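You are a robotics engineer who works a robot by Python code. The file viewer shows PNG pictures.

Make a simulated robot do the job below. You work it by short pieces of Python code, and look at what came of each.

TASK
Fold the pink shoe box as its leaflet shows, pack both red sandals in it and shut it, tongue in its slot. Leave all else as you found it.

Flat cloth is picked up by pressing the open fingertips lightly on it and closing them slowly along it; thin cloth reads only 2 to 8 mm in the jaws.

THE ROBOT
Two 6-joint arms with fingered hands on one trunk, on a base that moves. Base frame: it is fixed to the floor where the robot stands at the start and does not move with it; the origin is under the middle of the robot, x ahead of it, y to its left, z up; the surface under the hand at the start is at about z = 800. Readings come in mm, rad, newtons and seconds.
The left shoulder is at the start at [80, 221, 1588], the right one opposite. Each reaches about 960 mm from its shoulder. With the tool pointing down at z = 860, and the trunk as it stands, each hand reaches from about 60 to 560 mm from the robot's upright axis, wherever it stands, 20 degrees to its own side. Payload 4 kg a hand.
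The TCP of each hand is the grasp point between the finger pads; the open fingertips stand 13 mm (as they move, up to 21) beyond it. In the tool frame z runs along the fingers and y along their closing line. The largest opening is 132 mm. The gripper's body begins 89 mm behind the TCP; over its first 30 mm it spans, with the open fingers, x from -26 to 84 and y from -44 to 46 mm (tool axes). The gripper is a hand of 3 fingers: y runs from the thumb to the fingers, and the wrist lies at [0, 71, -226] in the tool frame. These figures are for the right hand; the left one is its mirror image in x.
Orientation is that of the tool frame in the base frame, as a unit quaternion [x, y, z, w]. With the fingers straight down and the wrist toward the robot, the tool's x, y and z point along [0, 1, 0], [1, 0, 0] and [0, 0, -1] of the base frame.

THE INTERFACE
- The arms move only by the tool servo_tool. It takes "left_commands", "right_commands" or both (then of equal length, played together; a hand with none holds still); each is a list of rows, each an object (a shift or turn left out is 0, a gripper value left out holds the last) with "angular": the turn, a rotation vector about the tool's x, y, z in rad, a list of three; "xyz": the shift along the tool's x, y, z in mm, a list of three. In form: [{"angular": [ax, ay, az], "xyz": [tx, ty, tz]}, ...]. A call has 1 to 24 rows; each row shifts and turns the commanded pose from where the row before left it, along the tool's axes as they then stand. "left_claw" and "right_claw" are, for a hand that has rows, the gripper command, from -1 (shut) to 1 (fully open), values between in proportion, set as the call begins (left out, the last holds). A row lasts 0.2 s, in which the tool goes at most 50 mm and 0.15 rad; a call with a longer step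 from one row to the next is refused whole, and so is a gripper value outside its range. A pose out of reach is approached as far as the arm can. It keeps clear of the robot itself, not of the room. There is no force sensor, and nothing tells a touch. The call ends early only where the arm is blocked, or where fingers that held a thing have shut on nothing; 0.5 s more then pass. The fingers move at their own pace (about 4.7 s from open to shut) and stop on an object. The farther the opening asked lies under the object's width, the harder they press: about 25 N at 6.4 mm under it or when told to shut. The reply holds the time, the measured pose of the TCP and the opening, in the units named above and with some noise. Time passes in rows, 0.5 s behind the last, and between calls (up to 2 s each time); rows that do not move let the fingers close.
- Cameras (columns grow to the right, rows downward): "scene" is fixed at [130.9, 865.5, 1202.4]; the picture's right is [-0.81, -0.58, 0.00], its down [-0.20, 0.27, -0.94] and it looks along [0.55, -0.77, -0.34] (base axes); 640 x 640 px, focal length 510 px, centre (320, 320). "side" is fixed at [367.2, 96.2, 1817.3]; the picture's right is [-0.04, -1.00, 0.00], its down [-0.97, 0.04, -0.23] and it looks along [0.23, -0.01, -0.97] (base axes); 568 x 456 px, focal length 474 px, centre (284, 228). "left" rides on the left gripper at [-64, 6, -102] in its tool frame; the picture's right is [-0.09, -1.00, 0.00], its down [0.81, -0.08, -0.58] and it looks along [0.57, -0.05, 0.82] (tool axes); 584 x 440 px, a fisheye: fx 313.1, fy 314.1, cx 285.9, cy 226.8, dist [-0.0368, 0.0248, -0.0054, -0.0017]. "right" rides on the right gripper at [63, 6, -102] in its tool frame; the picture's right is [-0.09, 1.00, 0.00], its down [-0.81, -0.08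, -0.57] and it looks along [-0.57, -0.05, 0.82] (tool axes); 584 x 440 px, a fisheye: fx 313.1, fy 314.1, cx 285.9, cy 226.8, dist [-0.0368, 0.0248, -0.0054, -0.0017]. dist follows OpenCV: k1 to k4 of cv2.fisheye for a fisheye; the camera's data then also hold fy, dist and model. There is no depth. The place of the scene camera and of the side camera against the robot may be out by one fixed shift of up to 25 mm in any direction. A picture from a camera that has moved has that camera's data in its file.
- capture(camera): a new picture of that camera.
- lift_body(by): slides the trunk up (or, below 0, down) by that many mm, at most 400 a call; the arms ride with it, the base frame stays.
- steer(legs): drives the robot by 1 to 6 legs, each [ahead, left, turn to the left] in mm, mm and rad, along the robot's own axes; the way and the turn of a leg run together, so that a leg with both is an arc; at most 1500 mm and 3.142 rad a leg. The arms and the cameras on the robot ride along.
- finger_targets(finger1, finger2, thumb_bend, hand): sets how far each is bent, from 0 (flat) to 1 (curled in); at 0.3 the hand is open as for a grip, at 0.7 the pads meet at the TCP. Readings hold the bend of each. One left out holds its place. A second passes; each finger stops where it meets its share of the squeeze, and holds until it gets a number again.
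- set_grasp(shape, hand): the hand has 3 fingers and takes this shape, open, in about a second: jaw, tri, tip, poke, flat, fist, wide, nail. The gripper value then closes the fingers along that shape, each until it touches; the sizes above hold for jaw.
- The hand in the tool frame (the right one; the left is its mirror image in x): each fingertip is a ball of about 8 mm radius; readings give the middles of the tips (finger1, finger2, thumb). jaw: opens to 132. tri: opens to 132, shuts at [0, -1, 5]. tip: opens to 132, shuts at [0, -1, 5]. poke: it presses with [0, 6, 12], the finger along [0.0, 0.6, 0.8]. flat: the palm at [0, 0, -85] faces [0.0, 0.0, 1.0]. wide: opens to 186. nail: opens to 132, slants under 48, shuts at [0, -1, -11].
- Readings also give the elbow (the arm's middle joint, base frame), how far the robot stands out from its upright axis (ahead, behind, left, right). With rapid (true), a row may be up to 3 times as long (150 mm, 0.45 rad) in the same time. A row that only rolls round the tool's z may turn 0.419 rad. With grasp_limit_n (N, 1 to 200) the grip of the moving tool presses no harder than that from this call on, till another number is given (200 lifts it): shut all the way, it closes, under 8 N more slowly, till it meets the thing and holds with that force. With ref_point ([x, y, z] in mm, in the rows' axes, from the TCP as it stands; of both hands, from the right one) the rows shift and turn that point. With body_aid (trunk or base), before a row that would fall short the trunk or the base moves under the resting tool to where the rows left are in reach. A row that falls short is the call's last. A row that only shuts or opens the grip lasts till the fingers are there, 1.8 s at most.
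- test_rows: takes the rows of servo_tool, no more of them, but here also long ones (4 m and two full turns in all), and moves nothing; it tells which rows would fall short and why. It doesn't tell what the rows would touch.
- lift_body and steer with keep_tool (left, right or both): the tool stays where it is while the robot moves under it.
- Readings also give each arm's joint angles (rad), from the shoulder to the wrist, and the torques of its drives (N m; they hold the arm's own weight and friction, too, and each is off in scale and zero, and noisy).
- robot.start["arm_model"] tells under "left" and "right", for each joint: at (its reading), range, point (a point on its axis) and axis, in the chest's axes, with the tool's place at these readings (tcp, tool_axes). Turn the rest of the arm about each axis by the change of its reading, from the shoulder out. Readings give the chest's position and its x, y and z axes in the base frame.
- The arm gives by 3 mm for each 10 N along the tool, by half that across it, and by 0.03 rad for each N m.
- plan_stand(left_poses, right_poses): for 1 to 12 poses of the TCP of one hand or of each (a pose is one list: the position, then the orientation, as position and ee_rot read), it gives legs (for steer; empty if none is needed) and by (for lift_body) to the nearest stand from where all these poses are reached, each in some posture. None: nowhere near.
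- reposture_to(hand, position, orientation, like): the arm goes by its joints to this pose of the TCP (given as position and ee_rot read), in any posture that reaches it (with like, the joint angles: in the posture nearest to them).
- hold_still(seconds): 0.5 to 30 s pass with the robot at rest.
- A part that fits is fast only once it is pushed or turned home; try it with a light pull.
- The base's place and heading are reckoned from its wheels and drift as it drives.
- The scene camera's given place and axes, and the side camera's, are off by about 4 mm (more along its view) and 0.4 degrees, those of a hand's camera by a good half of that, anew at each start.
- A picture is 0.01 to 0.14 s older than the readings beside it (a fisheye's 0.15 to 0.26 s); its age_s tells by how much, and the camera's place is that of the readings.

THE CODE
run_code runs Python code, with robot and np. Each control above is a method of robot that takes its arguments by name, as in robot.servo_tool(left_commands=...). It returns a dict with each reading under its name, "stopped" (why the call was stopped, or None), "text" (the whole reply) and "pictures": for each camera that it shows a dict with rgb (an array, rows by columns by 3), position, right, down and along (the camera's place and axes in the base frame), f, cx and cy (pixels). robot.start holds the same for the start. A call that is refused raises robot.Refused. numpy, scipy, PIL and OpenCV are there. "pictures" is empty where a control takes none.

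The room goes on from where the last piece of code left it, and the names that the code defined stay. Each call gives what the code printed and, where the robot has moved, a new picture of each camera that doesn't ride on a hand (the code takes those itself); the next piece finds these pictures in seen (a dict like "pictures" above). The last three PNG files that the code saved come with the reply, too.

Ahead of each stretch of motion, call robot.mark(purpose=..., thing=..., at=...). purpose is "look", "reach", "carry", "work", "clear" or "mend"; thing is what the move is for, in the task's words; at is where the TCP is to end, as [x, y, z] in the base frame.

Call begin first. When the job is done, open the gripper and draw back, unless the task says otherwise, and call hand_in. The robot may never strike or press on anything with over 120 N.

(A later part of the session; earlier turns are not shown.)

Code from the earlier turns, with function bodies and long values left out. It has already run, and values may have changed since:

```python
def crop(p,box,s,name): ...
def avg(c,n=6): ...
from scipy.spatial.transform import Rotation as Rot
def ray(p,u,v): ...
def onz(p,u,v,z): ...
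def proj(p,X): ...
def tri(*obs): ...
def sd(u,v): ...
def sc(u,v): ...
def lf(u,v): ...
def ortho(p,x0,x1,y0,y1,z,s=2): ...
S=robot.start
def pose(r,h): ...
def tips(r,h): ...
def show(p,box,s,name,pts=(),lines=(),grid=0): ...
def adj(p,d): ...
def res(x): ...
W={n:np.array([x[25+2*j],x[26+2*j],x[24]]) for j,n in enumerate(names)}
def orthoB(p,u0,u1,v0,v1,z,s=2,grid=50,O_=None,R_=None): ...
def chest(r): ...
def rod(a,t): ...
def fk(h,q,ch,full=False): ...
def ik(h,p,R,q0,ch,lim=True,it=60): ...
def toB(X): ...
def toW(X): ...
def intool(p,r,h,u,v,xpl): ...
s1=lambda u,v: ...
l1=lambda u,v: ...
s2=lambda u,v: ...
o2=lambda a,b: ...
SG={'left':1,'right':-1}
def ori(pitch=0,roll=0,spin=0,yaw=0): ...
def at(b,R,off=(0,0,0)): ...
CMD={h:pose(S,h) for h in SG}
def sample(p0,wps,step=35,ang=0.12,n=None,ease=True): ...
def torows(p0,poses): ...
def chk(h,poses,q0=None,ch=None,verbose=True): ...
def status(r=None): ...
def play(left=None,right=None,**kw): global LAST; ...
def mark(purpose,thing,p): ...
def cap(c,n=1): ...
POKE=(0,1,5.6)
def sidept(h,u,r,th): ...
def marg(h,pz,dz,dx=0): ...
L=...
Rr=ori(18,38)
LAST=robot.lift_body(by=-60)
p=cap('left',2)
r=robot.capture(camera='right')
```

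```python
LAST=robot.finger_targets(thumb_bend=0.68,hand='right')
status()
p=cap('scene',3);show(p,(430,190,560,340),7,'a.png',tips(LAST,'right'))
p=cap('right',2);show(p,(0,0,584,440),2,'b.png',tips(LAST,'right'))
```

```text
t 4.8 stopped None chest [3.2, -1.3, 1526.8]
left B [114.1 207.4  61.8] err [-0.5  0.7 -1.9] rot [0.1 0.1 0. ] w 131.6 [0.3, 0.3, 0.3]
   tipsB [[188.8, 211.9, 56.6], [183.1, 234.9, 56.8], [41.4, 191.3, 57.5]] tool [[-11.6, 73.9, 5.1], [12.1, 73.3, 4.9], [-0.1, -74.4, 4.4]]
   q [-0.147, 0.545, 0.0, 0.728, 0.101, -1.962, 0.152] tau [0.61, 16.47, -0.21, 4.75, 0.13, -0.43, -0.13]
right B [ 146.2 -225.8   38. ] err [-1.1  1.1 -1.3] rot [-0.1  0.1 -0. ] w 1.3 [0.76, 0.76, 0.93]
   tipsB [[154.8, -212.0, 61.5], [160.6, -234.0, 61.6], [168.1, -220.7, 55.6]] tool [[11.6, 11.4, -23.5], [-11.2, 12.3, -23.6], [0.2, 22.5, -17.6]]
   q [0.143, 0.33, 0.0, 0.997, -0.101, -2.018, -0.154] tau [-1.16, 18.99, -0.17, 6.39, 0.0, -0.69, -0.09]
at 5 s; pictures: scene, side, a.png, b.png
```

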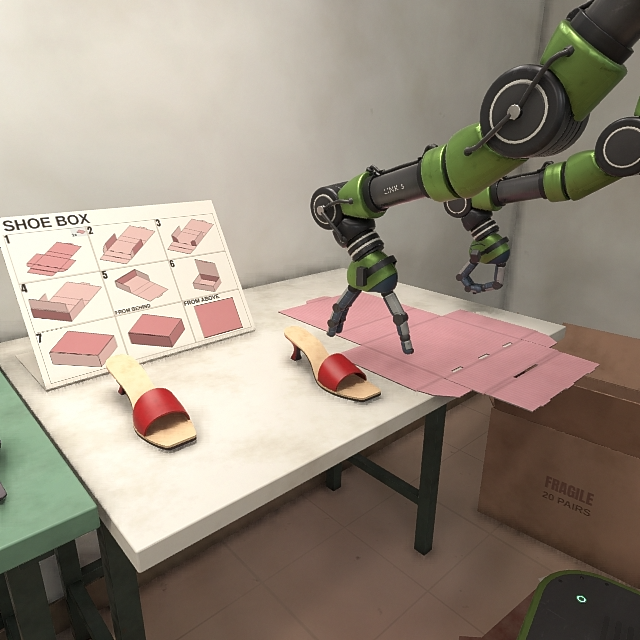

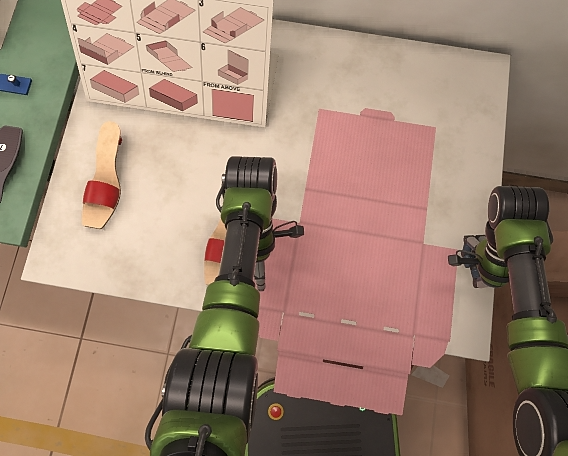

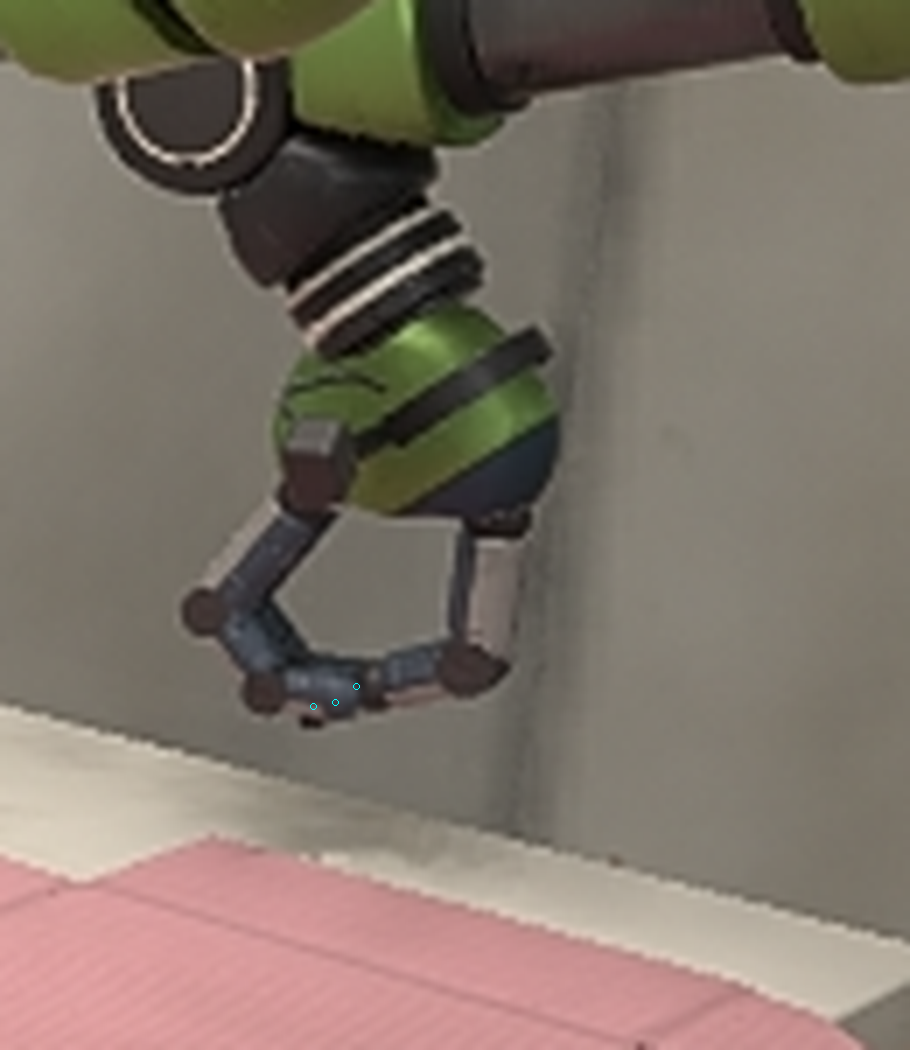

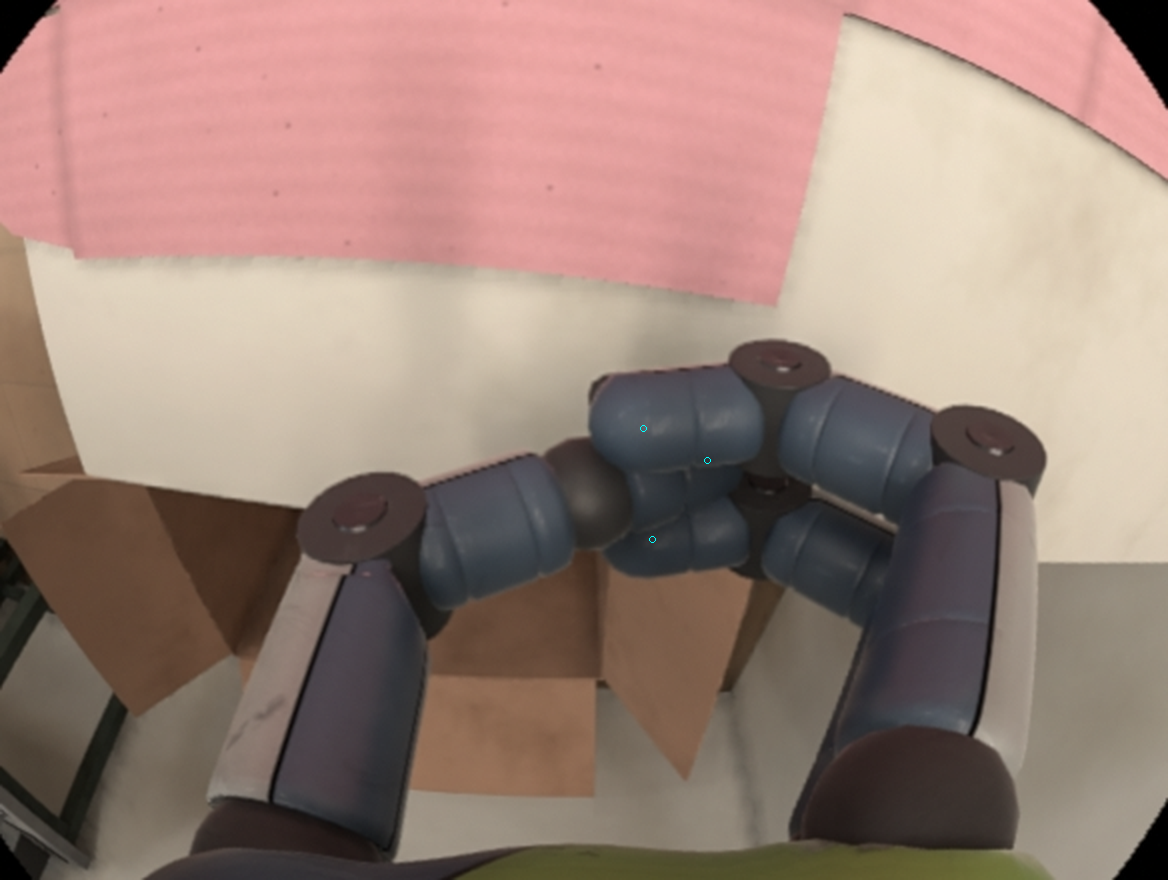

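```python
mark('mend','right hand: free the thumb',CMD['right'])
LAST=robot.set_grasp(shape='jaw',hand='right')
status()
TH=(0,-45,11.5)
Rr=ori(45,35)
appR=sample(CMD['right'],[at((20,-240,50),ori(22,15),TH),at((-58,-226,28),Rr,TH),at((-63,-211,-8),Rr,TH)],step=[35,30,15],ang=.13)
q,_=chk('right',appR)
Rh=ori(0,0,65)
holdL=sample(CMD['left'],[at((100,60,45),ori(0,0,55)),at((95,35,28),Rh)],step=[30,15],ang=.13)
chk('left',holdL)
print(robot.test_rows(left_commands=torows(CMD['left'],holdL))['text'])
print(robot.test_rows(right_commands=torows(CMD['right'],appR))['text'])
```

```text
t 5.8 stopped None chest [3.2, -1.3, 1526.8]
left B [114.1 207.4  61.8] err [-0.5  0.7 -1.9] rot [0.1 0.1 0. ] w 131.6 [0.3, 0.3, 0.3]
   tipsB [[188.8, 211.9, 56.6], [183.1, 234.9, 56.8], [41.4, 191.3, 57.5]] tool [[-11.6, 73.9, 5.1], [12.1, 73.3, 4.9], [-0.1, -74.4, 4.4]]
   q [-0.147, 0.545, 0.0, 0.728, 0.101, -1.962, 0.152] tau [0.06, 16.24, -0.49, 4.75, 0.11, -0.43, -0.11]
right B [ 146.2 -225.8   38. ] err [-1.1  1.1 -1.3] rot [-0.1  0.1 -0. ] w 130.2 [0.32, 0.32, 0.15]
   tipsB [[211.8, -199.5, 31.6], [217.2, -222.4, 32.1], [76.2, -241.0, 31.9]] tool [[11.4, 69.8, 6.3], [-12.1, 70.1, 5.8], [0.4, -71.6, 6.2]]
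   q [0.143, 0.33, 0.0, 0.997, -0.101, -2.018, -0.154] tau [-1.2, 19.03, -0.64, 6.04, 0.0, -0.73, -0.1]
right n 12 err 0.049 1 min [ 0.16 -0.48  1.13 -0.07 -2.01 -0.83] max [ 0.99  0.26  1.81  0.51 -1.51 -0.15] dq 0.24
left n 9 err 0.0 1 min [-0.39  0.4   0.72  0.16 -1.95  0.24] max [-0.17  0.55  0.88  0.67 -1.49  1.17] dq 0.17
every row is in reach
left fingertips at the last pose, as now bent (base frame): [[546.0, 30.0, 822.0], [527.0, 45.0, 822.0], [446.0, -81.0, 823.0]]
right hand would fall short: row 1, 2, 3 (row 1: joint 5 at its end (1 is at the shoulder); short by 14.0 mm and 0.07 rad; the last pose is in reach with the trunk moved by 50.0 mm; with body_aid the robot looks for a place from which the rows are in reach)
right fingertips at the last pose, as now bent (base frame): [[352.0, -282.0, 868.0], [348.0, -302.0, 854.0], [264.0, -214.0, 779.0]]
at 6 s; pictures: scene, side
```

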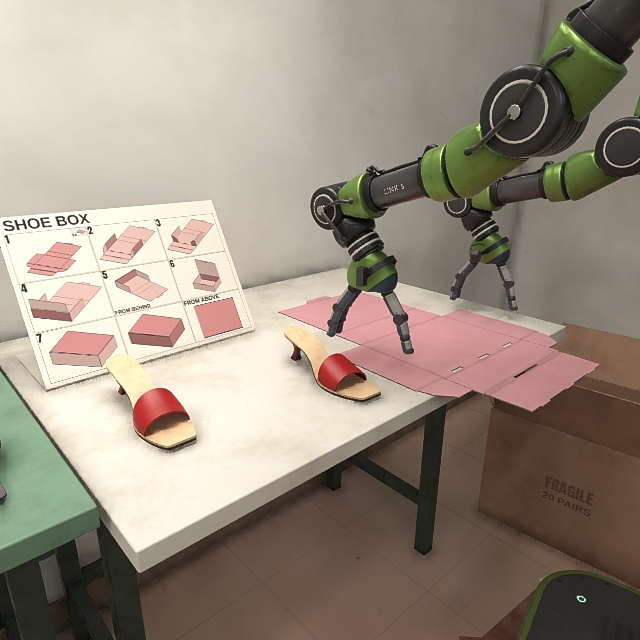

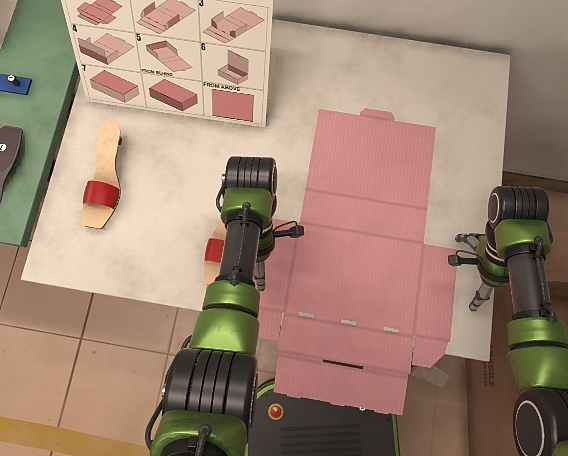

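```python
Rr=ori(42,33)
appR=sample(CMD['right'],[at((92,-238,24),ori(10,0,10),TH),at((20,-240,30),ori(26,14),TH),at((-54,-226,22),Rr,TH),at((-63,-211,-6),Rr,TH)],step=[35,35,30,15],ang=.13)
q,e=chk('right',appR)
t=robot.test_rows(right_commands=torows(CMD['right'],appR))['text'];print(t)
if 'every row' in t:
    holdL=sample(CMD['left'],[at((100,70,50),ori(0,0,50)),at((95,35,30),Rh)],step=[30,15],ang=.13,n=len(appR))
    mark('reach','pink shoe box: floor and right side wall',appR[-1])
    play(holdL,appR,left_claw=0.12,right_claw=0.12)
    status()
    PR=cap('right',2);show(PR,(0,0,584,440),2,'b.png',list(tips(LAST,'right'))+list(W.values()))
    PL=cap('left',2);show(PL,(0,0,584,440),2,'c.png',list(tips(LAST,'left'))+list(W.values()))
```

```text
right n 12 err 0.0002 5 min [ 0.14 -0.47  1.08 -0.09 -2.   -0.75] max [ 0.9   0.28  1.77  0.47 -1.52 -0.1 ] dq 0.19
right hand would fall short: row 8, 9, 10, 11, 12 (row 8: the arm would meet the robot's body; short by 8.0 mm and 0.035 rad; the last pose is in reach with the trunk moved by 50.0 mm; with body_aid the robot looks for a place from which the rows are in reach)
right fingertips at the last pose, as now bent (base frame): [[357.0, -279.0, 868.0], [353.0, -298.0, 855.0], [263.0, -215.0, 782.0]]
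at 6 s; pictures: scene, side
```

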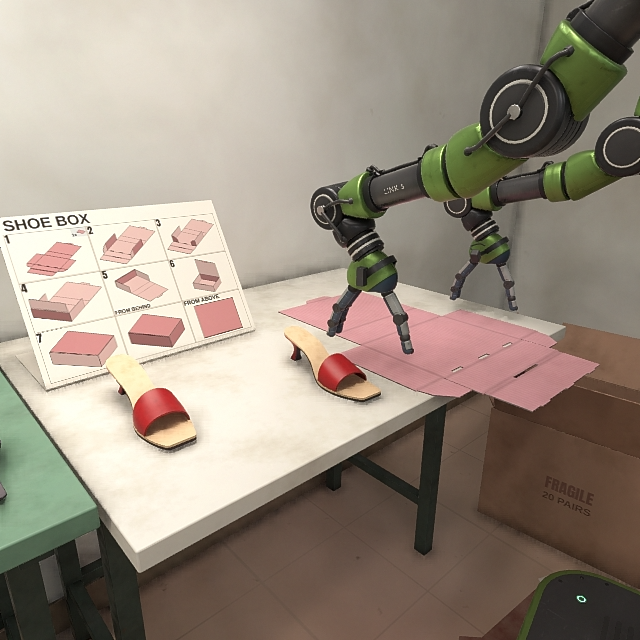

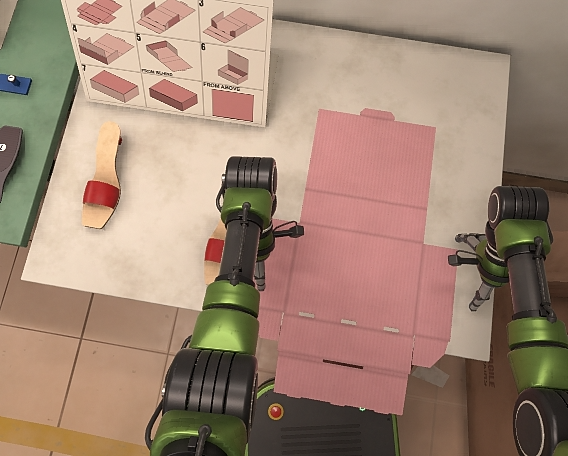

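```python
def tst(h,poses,full=False):
    k=int(np.ceil(len(poses)/24));ps=poses[::-1][::k][::-1]
    t=robot.test_rows(**{h+'_commands':torows(CMD[h],ps)})['text']
    return t if full else t.split('\n')[0]
for pit,rol,spn in[(38,28,0),(35,28,0),(35,24,0),(32,30,0),(30,35,0),(30,25,0),(35,28,15)]:
    Rr=ori(pit,rol,spn)
    appR=sample(CMD['right'],[at((92,-238,24),ori(10,0,10),TH),at((20,-240,30),ori(26,14),TH),at((-52,-222,20),Rr,TH),at((-61,-209,-6),Rr,TH)],step=[35,35,30,15],ang=.13)
    q,e=chk('right',appR,verbose=False);print(pit,rol,spn,np.round(q*100),tst('right',appR))
```

```text
38 28 0 [  71.  -47.    0.  169.   41. -151.  -59.] right hand would fall short: row 8, 9, 10 (row 8: the arm would meet the robot's body; short by 17.0 mm and 0.07 rad; the last pose is in reach with the trunk moved by 50.0 mm; with body_aid the robot looks for a place from which the rows are in reach)
35 28 0 [  68.  -44.    0.  168.   39. -156.  -56.] right hand would fall short: row 8, 9, 10 (row 8: the arm would meet the robot's body; short by 9.0 mm and 0.035 rad; the last pose is in reach with the trunk moved by 50.0 mm; with body_aid the robot looks for a place from which the rows are in reach)
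35 24 0 [  60.  -47.    0.  172.   35. -151.  -47.] right hand would fall short: row 8, 9, 10 (row 8: the arm would meet the robot's body; short by 15.0 mm and 0.052 rad; the last pose is in reach with the trunk moved by 50.0 mm; with body_aid the robot looks for a place from which the rows are in reach)
32 30 0 [  69.  -40.    0.  164.   39. -163.  -57.] every row is in reach
30 35 0 [  75.  -34.    0.  157.   41. -171.  -64.] every row is in reach
30 25 0 [  58.  -41.    0.  169.   33. -161.  -45.] right hand would fall short: row 9, 10 (row 9: the arm would meet the robot's body; short by 6.0 mm and 0.017 rad; the last pose is in reach with the trunk moved by 50.0 mm; with body_aid the robot looks for a place from which the rows are in reach)
35 28 15 [  55.  -49.    0.  175.   28. -144.  -62.] right hand would fall short: row 8, 9, 10 (row 8: the arm would meet the robot's body; short by 22.0 mm and 0.07 rad; the last pose is in reach with the trunk moved by 50.0 mm; with body_aid the robot looks for a place from which the rows are in reach)
at 6 s; pictures: scene, side
```

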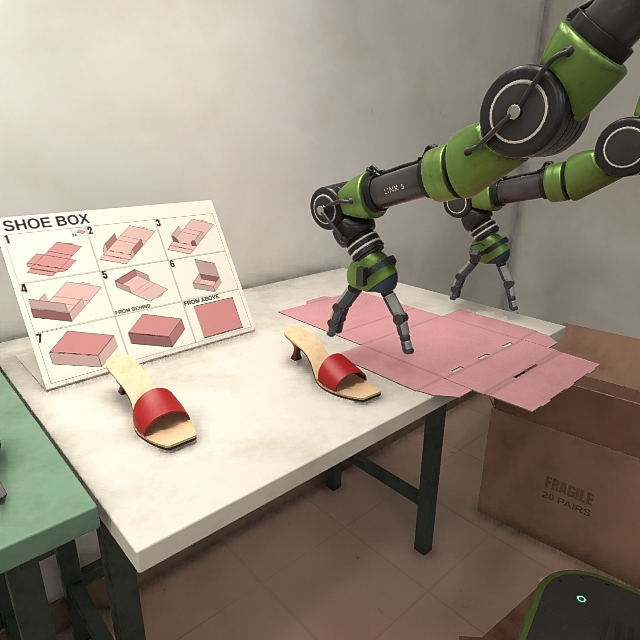

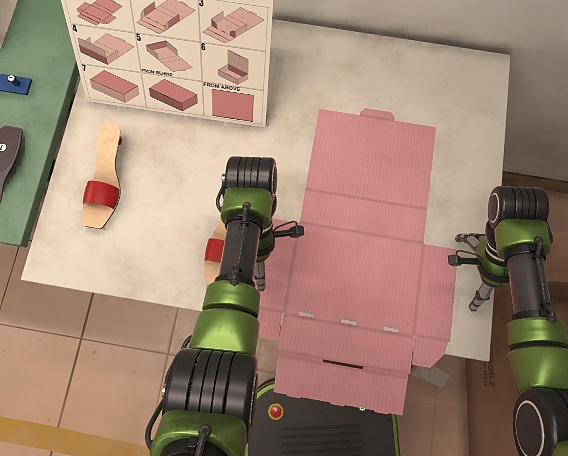

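```python
def stand(u,v,dyaw,dz=0):
    ch=chest(LAST);Rz=Rot.from_euler('z',dyaw,degrees=True).as_matrix();p=toW([u,v,0]);p[2]=ch[0][2]+dz
    return (p,Rz@ch[1])
print(toB(chest(LAST)[0]))
def marg2(h,pz,ch):
    q,e=ik(h,*pz,S[h+'_joint angles'],ch,lim=False,it=100);_,_,Ps,_=fk(h,q,ch,True)
    return f"{q[0]:5.2f} {q[1]:5.2f} {q[5]:5.2f}/{np.linalg.norm(Ps[4]-Ps[1]):3.0f}{'!' if e>1e-3 else ' '}"
L=[('left','hold65',at((95,35,19),ori(0,0,65))),('left','hold back',at((150,60,19),ori(0,0,90))),('right','hold65',at((95,-35,19),ori(0,0,-65)))]
for h in SG:
    R=ori(32,-35*SG[h]);R2=ori(30,-15*SG[h])
    L+=[(h,'under',at((-60,209*SG[h],-10),R,TH)),(h,'top',at(sidept(h,25,66,90),R,TH)),(h,'ear',at((-42,146*SG[h],40),R2,TH))]
L+=[('right','front0',at((-80,-150,-12),ori(25,45),TH)),('right','front1',at((-14,-120,65),ori(25,45),TH)),('right','roll0',at((-50,-20,135),ori(20,20))),('right','roll0b',at((-50,-20,135),ori(10,0))),('right','roll1',at((20,-20,95),ori(20,10))),('right','pinch',at((2,0,25),ori(5,10)))]
b=toB(chest(LAST)[0])
for h,n,pz in L: print(h.ljust(6),n.ljust(10),[marg2(h,pz,stand(*s)) for s in[(b[0],b[1],0),(-391,0,-12.4),(-420,0,-12.4),(-450,0,-12.4)]])
for n in['roll0','roll0b']:
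    pz=[l[2] for l in L if l[1]==n][0];print(tst('right',sample(CMD['right'],[at((92,-238,24),ori(10,0,10),TH),at((20,-240,30),ori(26,14),TH),pz])))
```

```text
[-387.7  -49.1  726.8]
left   hold65     ['-0.39  0.42 -1.46/690 ', '-0.27  0.28 -1.46/665 ', '-0.25  0.38 -1.43/684 ', '-0.24  0.51 -1.37/705 ']
left   hold back  ['-0.32  0.51 -1.19/705 ', '-0.19  0.34 -1.21/676 ', '-0.18  0.46 -1.17/697 ', '-0.17  0.65 -1.07/718 ']
right  hold65     ['-0.15  0.16 -1.43/639 ', '-0.27  0.28 -1.46/664 ', '-0.25  0.38 -1.43/684 ', '-0.24  0.51 -1.37/705 ']
left   under      [' 0.36 -0.06 -1.71/615 ', ' 0.54 -0.22 -1.70/586 ', ' 0.49 -0.15 -1.68/598 ', ' 0.45 -0.08 -1.66/611 ']
left   top        [' 0.06 -0.00 -1.79/581 ', ' 0.20 -0.15 -1.75/547 ', ' 0.19 -0.07 -1.74/565 ', ' 0.17  0.01 -1.73/583 ']
left   ear        ['-0.11 -0.20 -1.72/528 ', '-0.03 -0.32 -1.66/502 ', '-0.03 -0.25 -1.68/518 ', '-0.02 -0.17 -1.69/535 ']
right  under      [' 0.77 -0.36 -1.67/563 ', ' 0.55 -0.22 -1.70/586 ', ' 0.50 -0.15 -1.68/598 ', ' 0.45 -0.08 -1.67/612 ']
right  top        [' 0.36 -0.29 -1.70/518 ', ' 0.21 -0.15 -1.75/548 ', ' 0.19 -0.07 -1.74/565 ', ' 0.17  0.01 -1.73/583 ']
right  ear        [' 0.05 -0.44 -1.59/481 ', '-0.02 -0.32 -1.66/502 ', '-0.02 -0.25 -1.68/518 ', '-0.02 -0.17 -1.69/535 ']
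right  front0     [' 0.65 -0.31 -1.74/591 ', ' 0.45 -0.18 -1.77/613 ', ' 0.41 -0.11 -1.75/625 ', ' 0.37 -0.03 -1.73/639 ']
right  front1     [' 0.44 -0.27 -1.84/544 ', ' 0.27 -0.13 -1.88/572 ', ' 0.25 -0.06 -1.87/588 ', ' 0.23  0.02 -1.85/606 ']
right  roll0      ['-0.40 -0.34 -1.75/448 ', '-0.44 -0.27 -1.85/465 ', '-0.40 -0.20 -1.88/481 ', '-0.36 -0.12 -1.90/500 ']
right  roll0b     ['-0.53 -0.12 -2.10/491 ', '-0.59 -0.06 -2.16/506 ', '-0.55  0.00 -2.16/523 ', '-0.51  0.07 -2.17/542 ']
right  roll1      ['-0.38 -0.13 -1.81/520 ', '-0.46 -0.05 -1.85/539 ', '-0.42  0.02 -1.85/557 ', '-0.39  0.09 -1.85/576 ']
right  pinch      ['-0.36  0.04 -1.82/609 ', '-0.46  0.12 -1.85/627 ', '-0.43  0.20 -1.84/645 ', '-0.40  0.29 -1.82/664 ']
every row is in reach
right hand would fall short: row 13, 14, 15 (row 13: joint 5 at its end (1 is at the shoulder); short by 33.0 mm and 0.035 rad; the last pose is in reach with the trunk moved by 50.0 mm; with body_aid the robot looks for a place from which the rows are in reach)
at 6 s; pictures: scene, side
```

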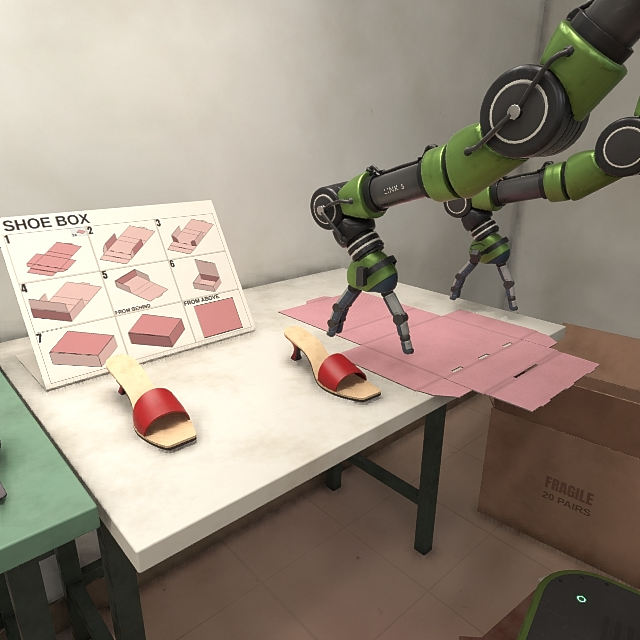

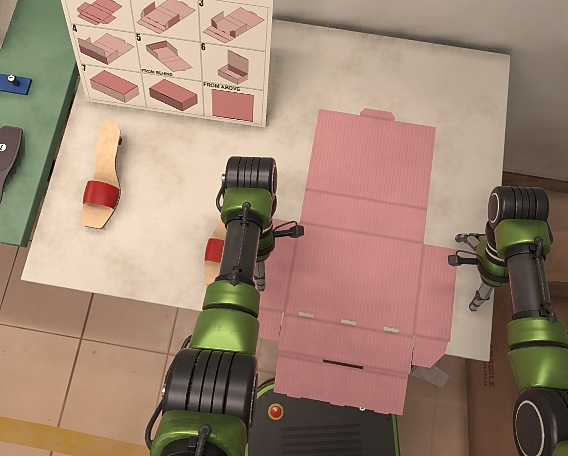

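```python
Rr=ori(30,35)
appR=sample(CMD['right'],[at((92,-238,24),ori(10,0,10),TH),at((20,-240,30),ori(24,14),TH),at((-52,-222,20),Rr,TH),at((-60,-208,-6),Rr,TH)],step=[35,35,30,15],ang=.13)
chk('right',appR);t=tst('right',appR);print(t)
if 'every row' in t:
    holdL=sample(CMD['left'],[at((100,70,50),ori(0,0,50)),at((95,35,30),Rh)],step=[30,15],ang=.13,n=len(appR))
    mark('reach','pink shoe box: floor and right side wall',appR[-1])
    play(holdL,appR,left_claw=0.12,right_claw=0.12)
    status()
    PR=cap('right',2);show(PR,(0,0,584,440),2,'b.png',list(tips(LAST,'right'))+list(W.values()))
    PL=cap('left',2);show(PL,(0,0,584,440),2,'c.png',list(tips(LAST,'left'))+list(W.values()))
```

```text
right n 11 err 0.0001 4 min [ 0.14 -0.35  1.08 -0.09 -2.   -0.63] max [ 0.77  0.28  1.71  0.41 -1.71 -0.1 ] dq 0.19
every row is in reach
t 8.6 stopped None chest [2.0, -1.4, 1526.9]
left B [94.5 36.9 28.4] err [-0.5  1.9 -1.6] rot [ 0.   0.1 -0.2] w 74.2 [0.48, 0.48, 0.47]
   tipsB [[124.4, 72.1, 23.5], [102.9, 82.0, 23.9], [75.4, -5.5, 24.8]] tool [[-12.1, 44.6, 4.8], [11.6, 44.4, 4.5], [-0.8, -46.5, 3.6]]
   q [-0.387, 0.384, 0.0, 0.88, 0.672, -1.503, 1.175] tau [0.99, 13.82, -0.37, 5.6, 0.57, -0.21, -0.21]
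right B [ -28.1 -226.6   20.1] err [-1.3  0.  -0.5] rot [ 0.1  0.3 -0.1] w 73.3 [0.48, 0.48, 0.48]
   tipsB [[13.4, -227.7, 41.2], [12.8, -247.1, 27.6], [-66.2, -211.2, -0.9]] tool [[11.4, 44.9, 5.1], [-12.3, 44.4, 4.8], [0.4, -46.0, 3.7]]
   q [0.759, -0.351, 0.0, 1.574, 0.41, -1.714, -0.641] tau [-1.56, 2.13, -0.39, 6.03, 0.62, -0.58, -0.13]
at 9 s; pictures: scene, side, b.png, c.png
```

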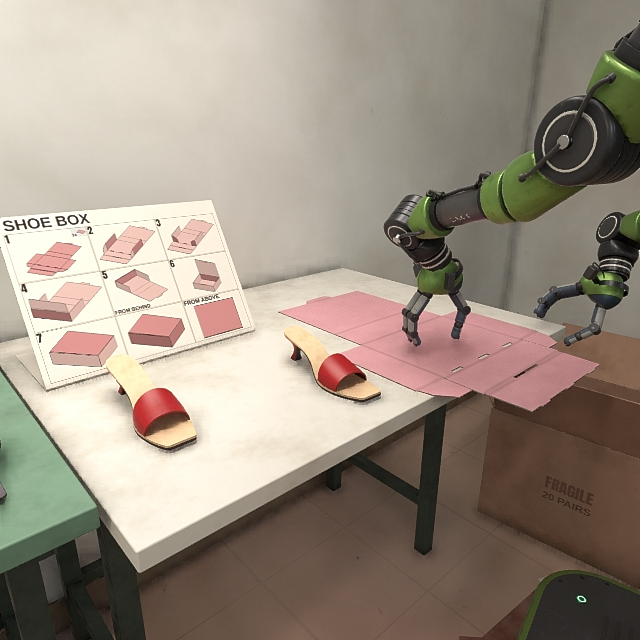

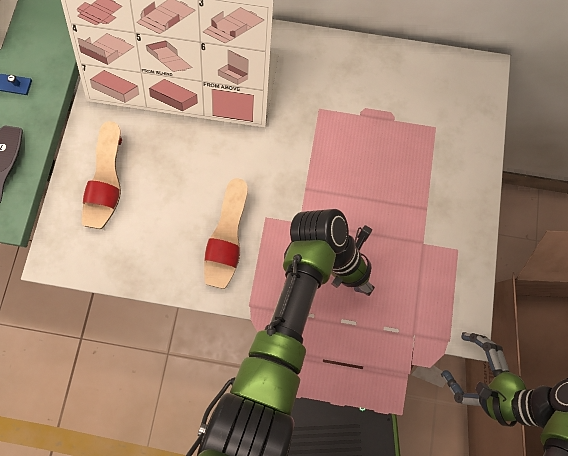

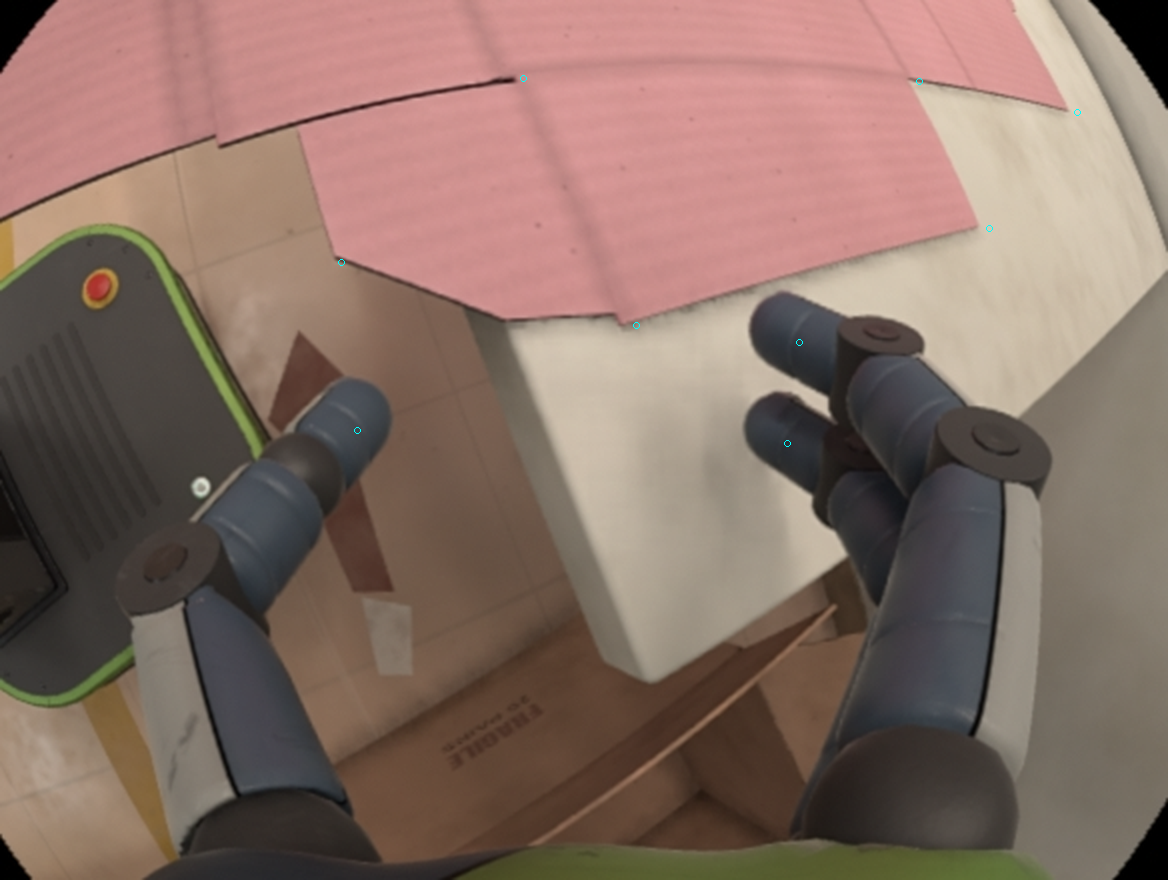

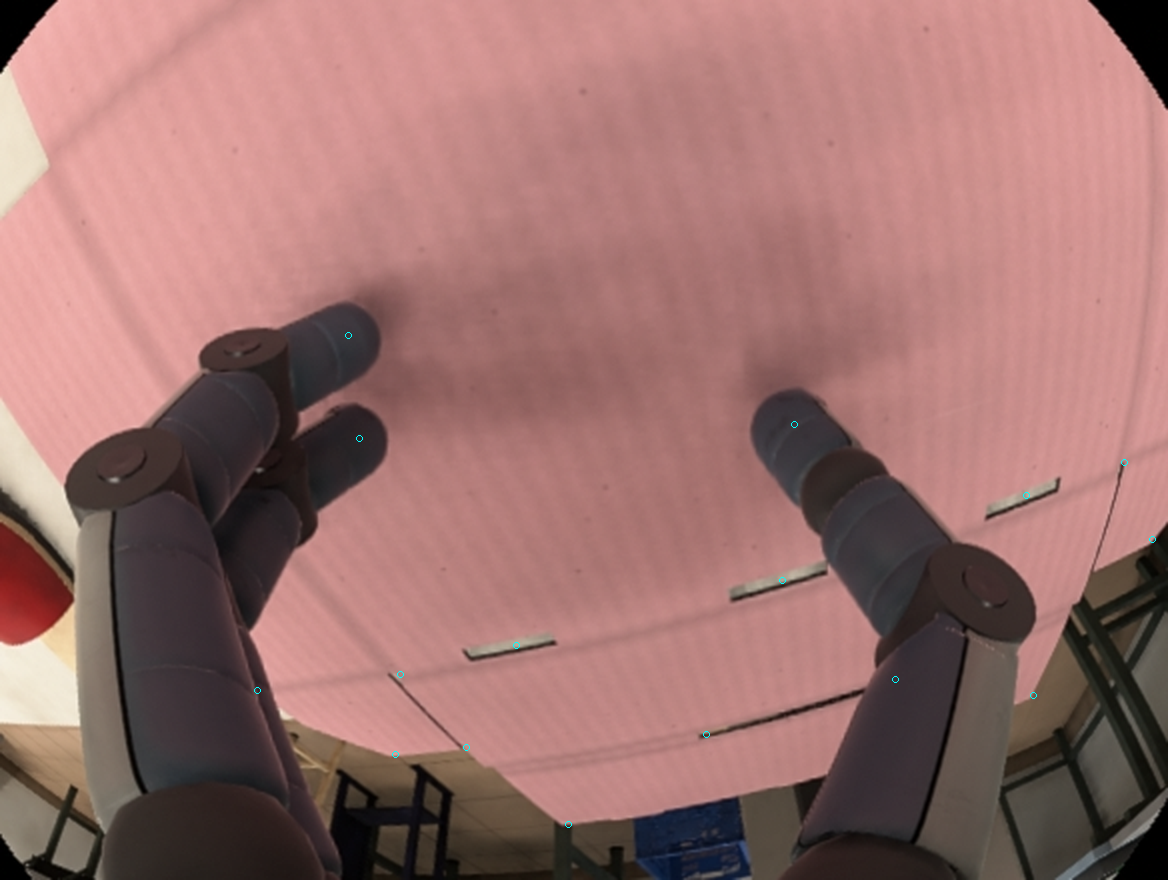

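```python
ZT=802.3
TH=(0,-46,4)
hl=sample(CMD['left'],[at((95,35,13),Rh)],step=6)
ur=sample(CMD['right'],[at((-55,-200,-15),Rr,TH),at((-42,-186,-17),Rr,TH)],step=12)
chk('right',ur);print(tst('right',ur))
mark('reach','pink shoe box: floor and right side wall',ur[-1])
play(hl,ur);status()
PR=cap('right',2);show(PR,(0,0,584,440),2,'b.png',list(tips(LAST,'right'))+list(W.values()))
PL=cap('left',2);show(PL,(0,0,584,440),2,'c.png',list(tips(LAST,'left'))+list(W.values()))
```

```text
right n 5 err 0.0 0 min [ 0.6  -0.34  1.49  0.42 -1.69 -0.62] max [ 0.73 -0.3   1.55  0.48 -1.62 -0.52] dq 0.04
every row is in reach
t 10.2 stopped None chest [1.5, -0.8, 1527.9]
left B [95.1 34.6 14.3] err [ 0.1 -0.4  1.3] rot [ 0.1 -0.1 -0.1] w 73.7 [0.48, 0.48, 0.48]
   tipsB [[125.0, 69.9, 9.6], [103.4, 79.7, 9.9], [76.1, -7.9, 10.6]] tool [[-12.1, 44.6, 4.8], [11.6, 44.4, 4.5], [-0.8, -46.5, 3.6]]
   q [-0.389, 0.412, 0.0, 0.799, 0.674, -1.456, 1.141] tau [0.2, 12.43, 0.03, 3.76, 0.43, 0.15, -0.29]
right B [  -6.1 -200.6    3.8] err [-1.9  0.6 -0.9] rot [-0.1  0.  -0.1] w 73.3 [0.48, 0.48, 0.48]
   tipsB [[35.4, -201.6, 25.1], [34.7, -221.1, 11.5], [-44.0, -185.2, -17.4]] tool [[11.4, 44.9, 5.1], [-12.3, 44.4, 4.8], [0.4, -46.0, 3.7]]
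   q [0.607, -0.312, 0.0, 1.503, 0.475, -1.621, -0.525] tau [-1.39, 2.43, -0.32, 5.9, 0.9, -0.59, -0.14]
at 10 s; pictures: scene, side, b.png, c.png
```

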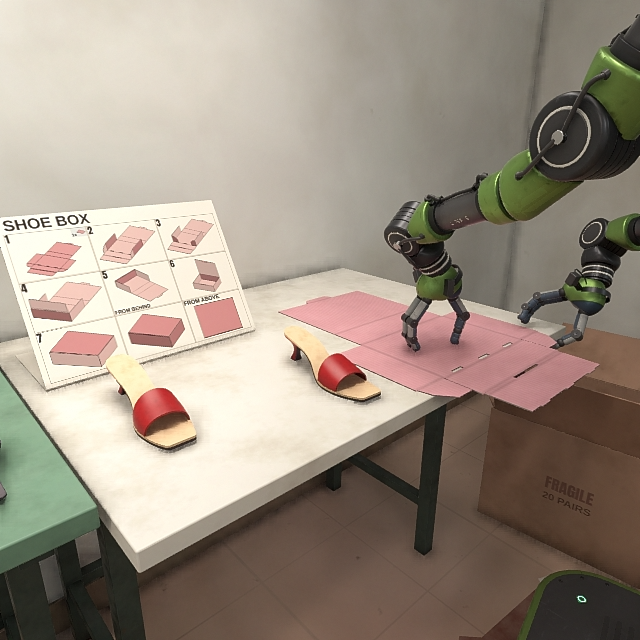

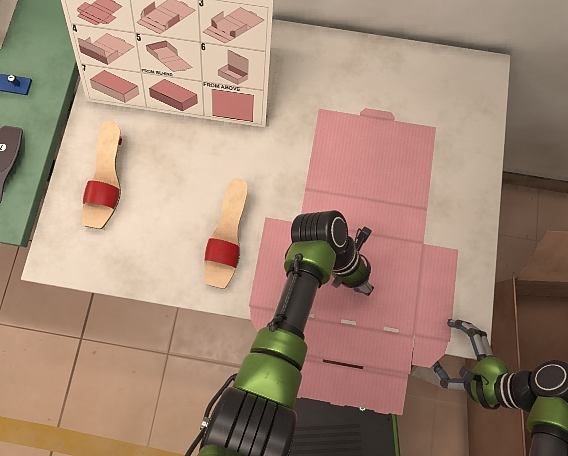

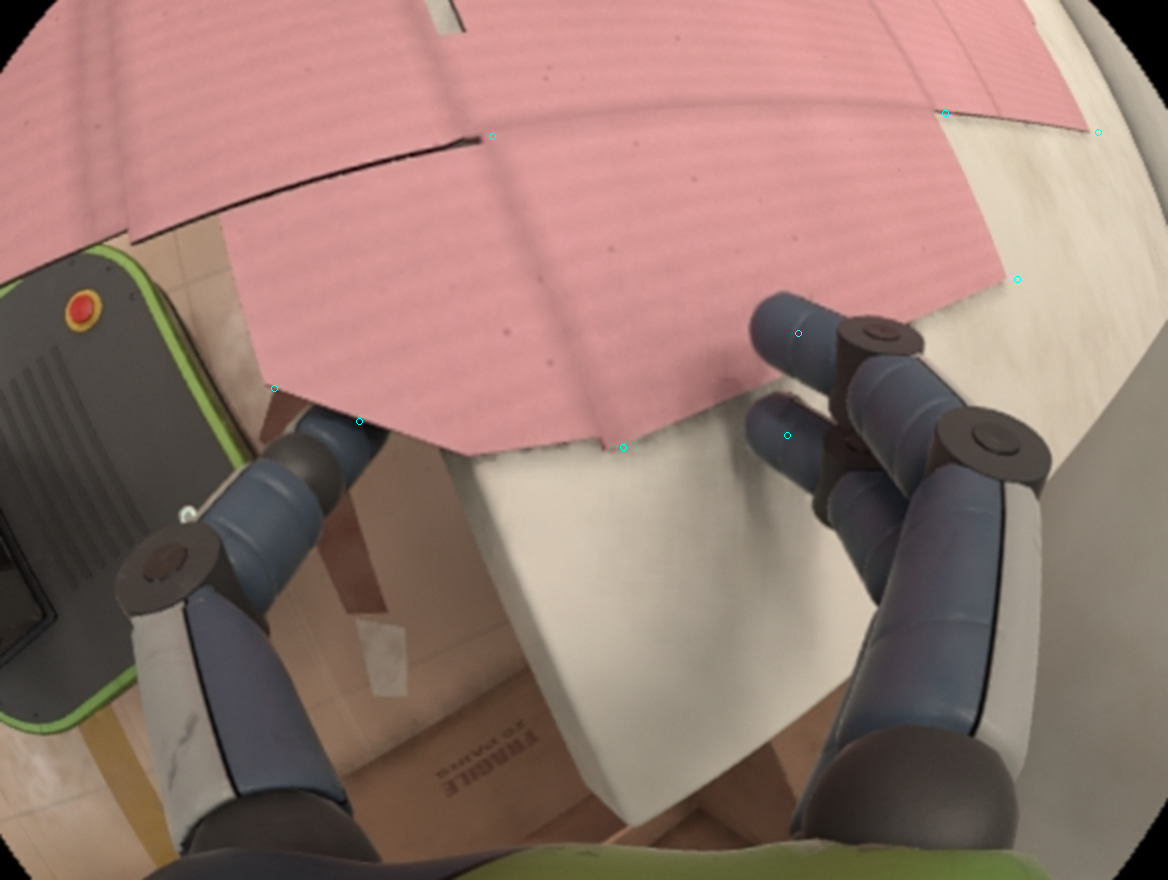

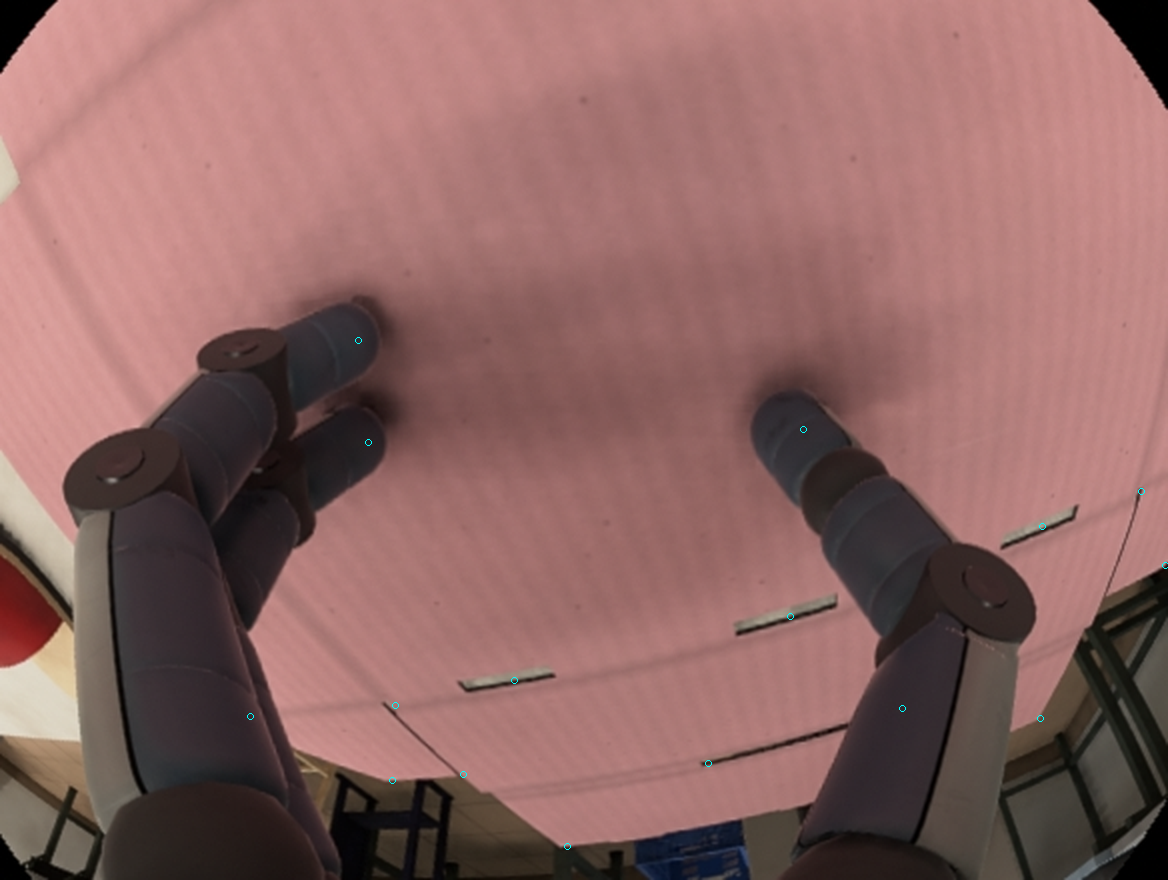

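```python
lr=sample(CMD['right'],[at((-39,-184,0),Rr,TH),at((-36,-186,14),Rr,TH),at((-18,-195,19),Rr,TH),at(sidept('right',10,66,24),Rr,TH)],step=9)
chk('right',lr);print(tst('right',lr))
mark('work','pink shoe box: fold the right side wall up',lr[-1])
play([at((95,35,11.5),Rh)],lr);status()
PR=cap('right',2);show(PR,(0,0,584,440),2,'b.png',list(tips(LAST,'right'))+list(W.values()))
PS=cap('scene',2);show(PS,(420,270,640,420),5,'a.png',list(W.values()))
```

```text
right n 11 err 0.0002 0 min [ 0.56 -0.32  1.5   0.48 -1.74 -0.51] max [ 0.6  -0.22  1.6   0.5  -1.63 -0.42] dq 0.03
every row is in reach
t 13.0 stopped None chest [1.8, -1.0, 1527.9]
left B [97.6 36.2 14.7] err [2.6 1.2 3.2] rot [-0.  -0.2 -0.2] w 74.5 [0.47, 0.47, 0.48]
   tipsB [[128.4, 72.6, 9.2], [106.6, 83.1, 9.5], [78.6, -6.3, 11.0]] tool [[-12.3, 46.1, 5.6], [11.8, 46.3, 5.2], [-0.8, -46.5, 3.6]]
   q [-0.389, 0.414, 0.0, 0.796, 0.674, -1.454, 1.138] tau [-0.3, 9.32, -0.27, 1.13, 0.35, -0.55, 0.0]
right B [  45.  -210.6   49.8] err [-2.9  0.4 -0.2] rot [0.1 0.3 0.1] w 72.7 [0.48, 0.48, 0.48]
   tipsB [[86.5, -211.5, 70.9], [85.9, -230.9, 57.3], [6.8, -195.2, 28.8]] tool [[11.4, 44.9, 5.1], [-12.3, 44.4, 4.8], [0.4, -46.0, 3.7]]
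   q [0.569, -0.234, 0.0, 1.587, 0.497, -1.749, -0.417] tau [-1.1, 7.66, -0.57, 6.88, 1.39, 0.01, -0.21]
at 13 s; pictures: scene, side, b.png, a.png
```

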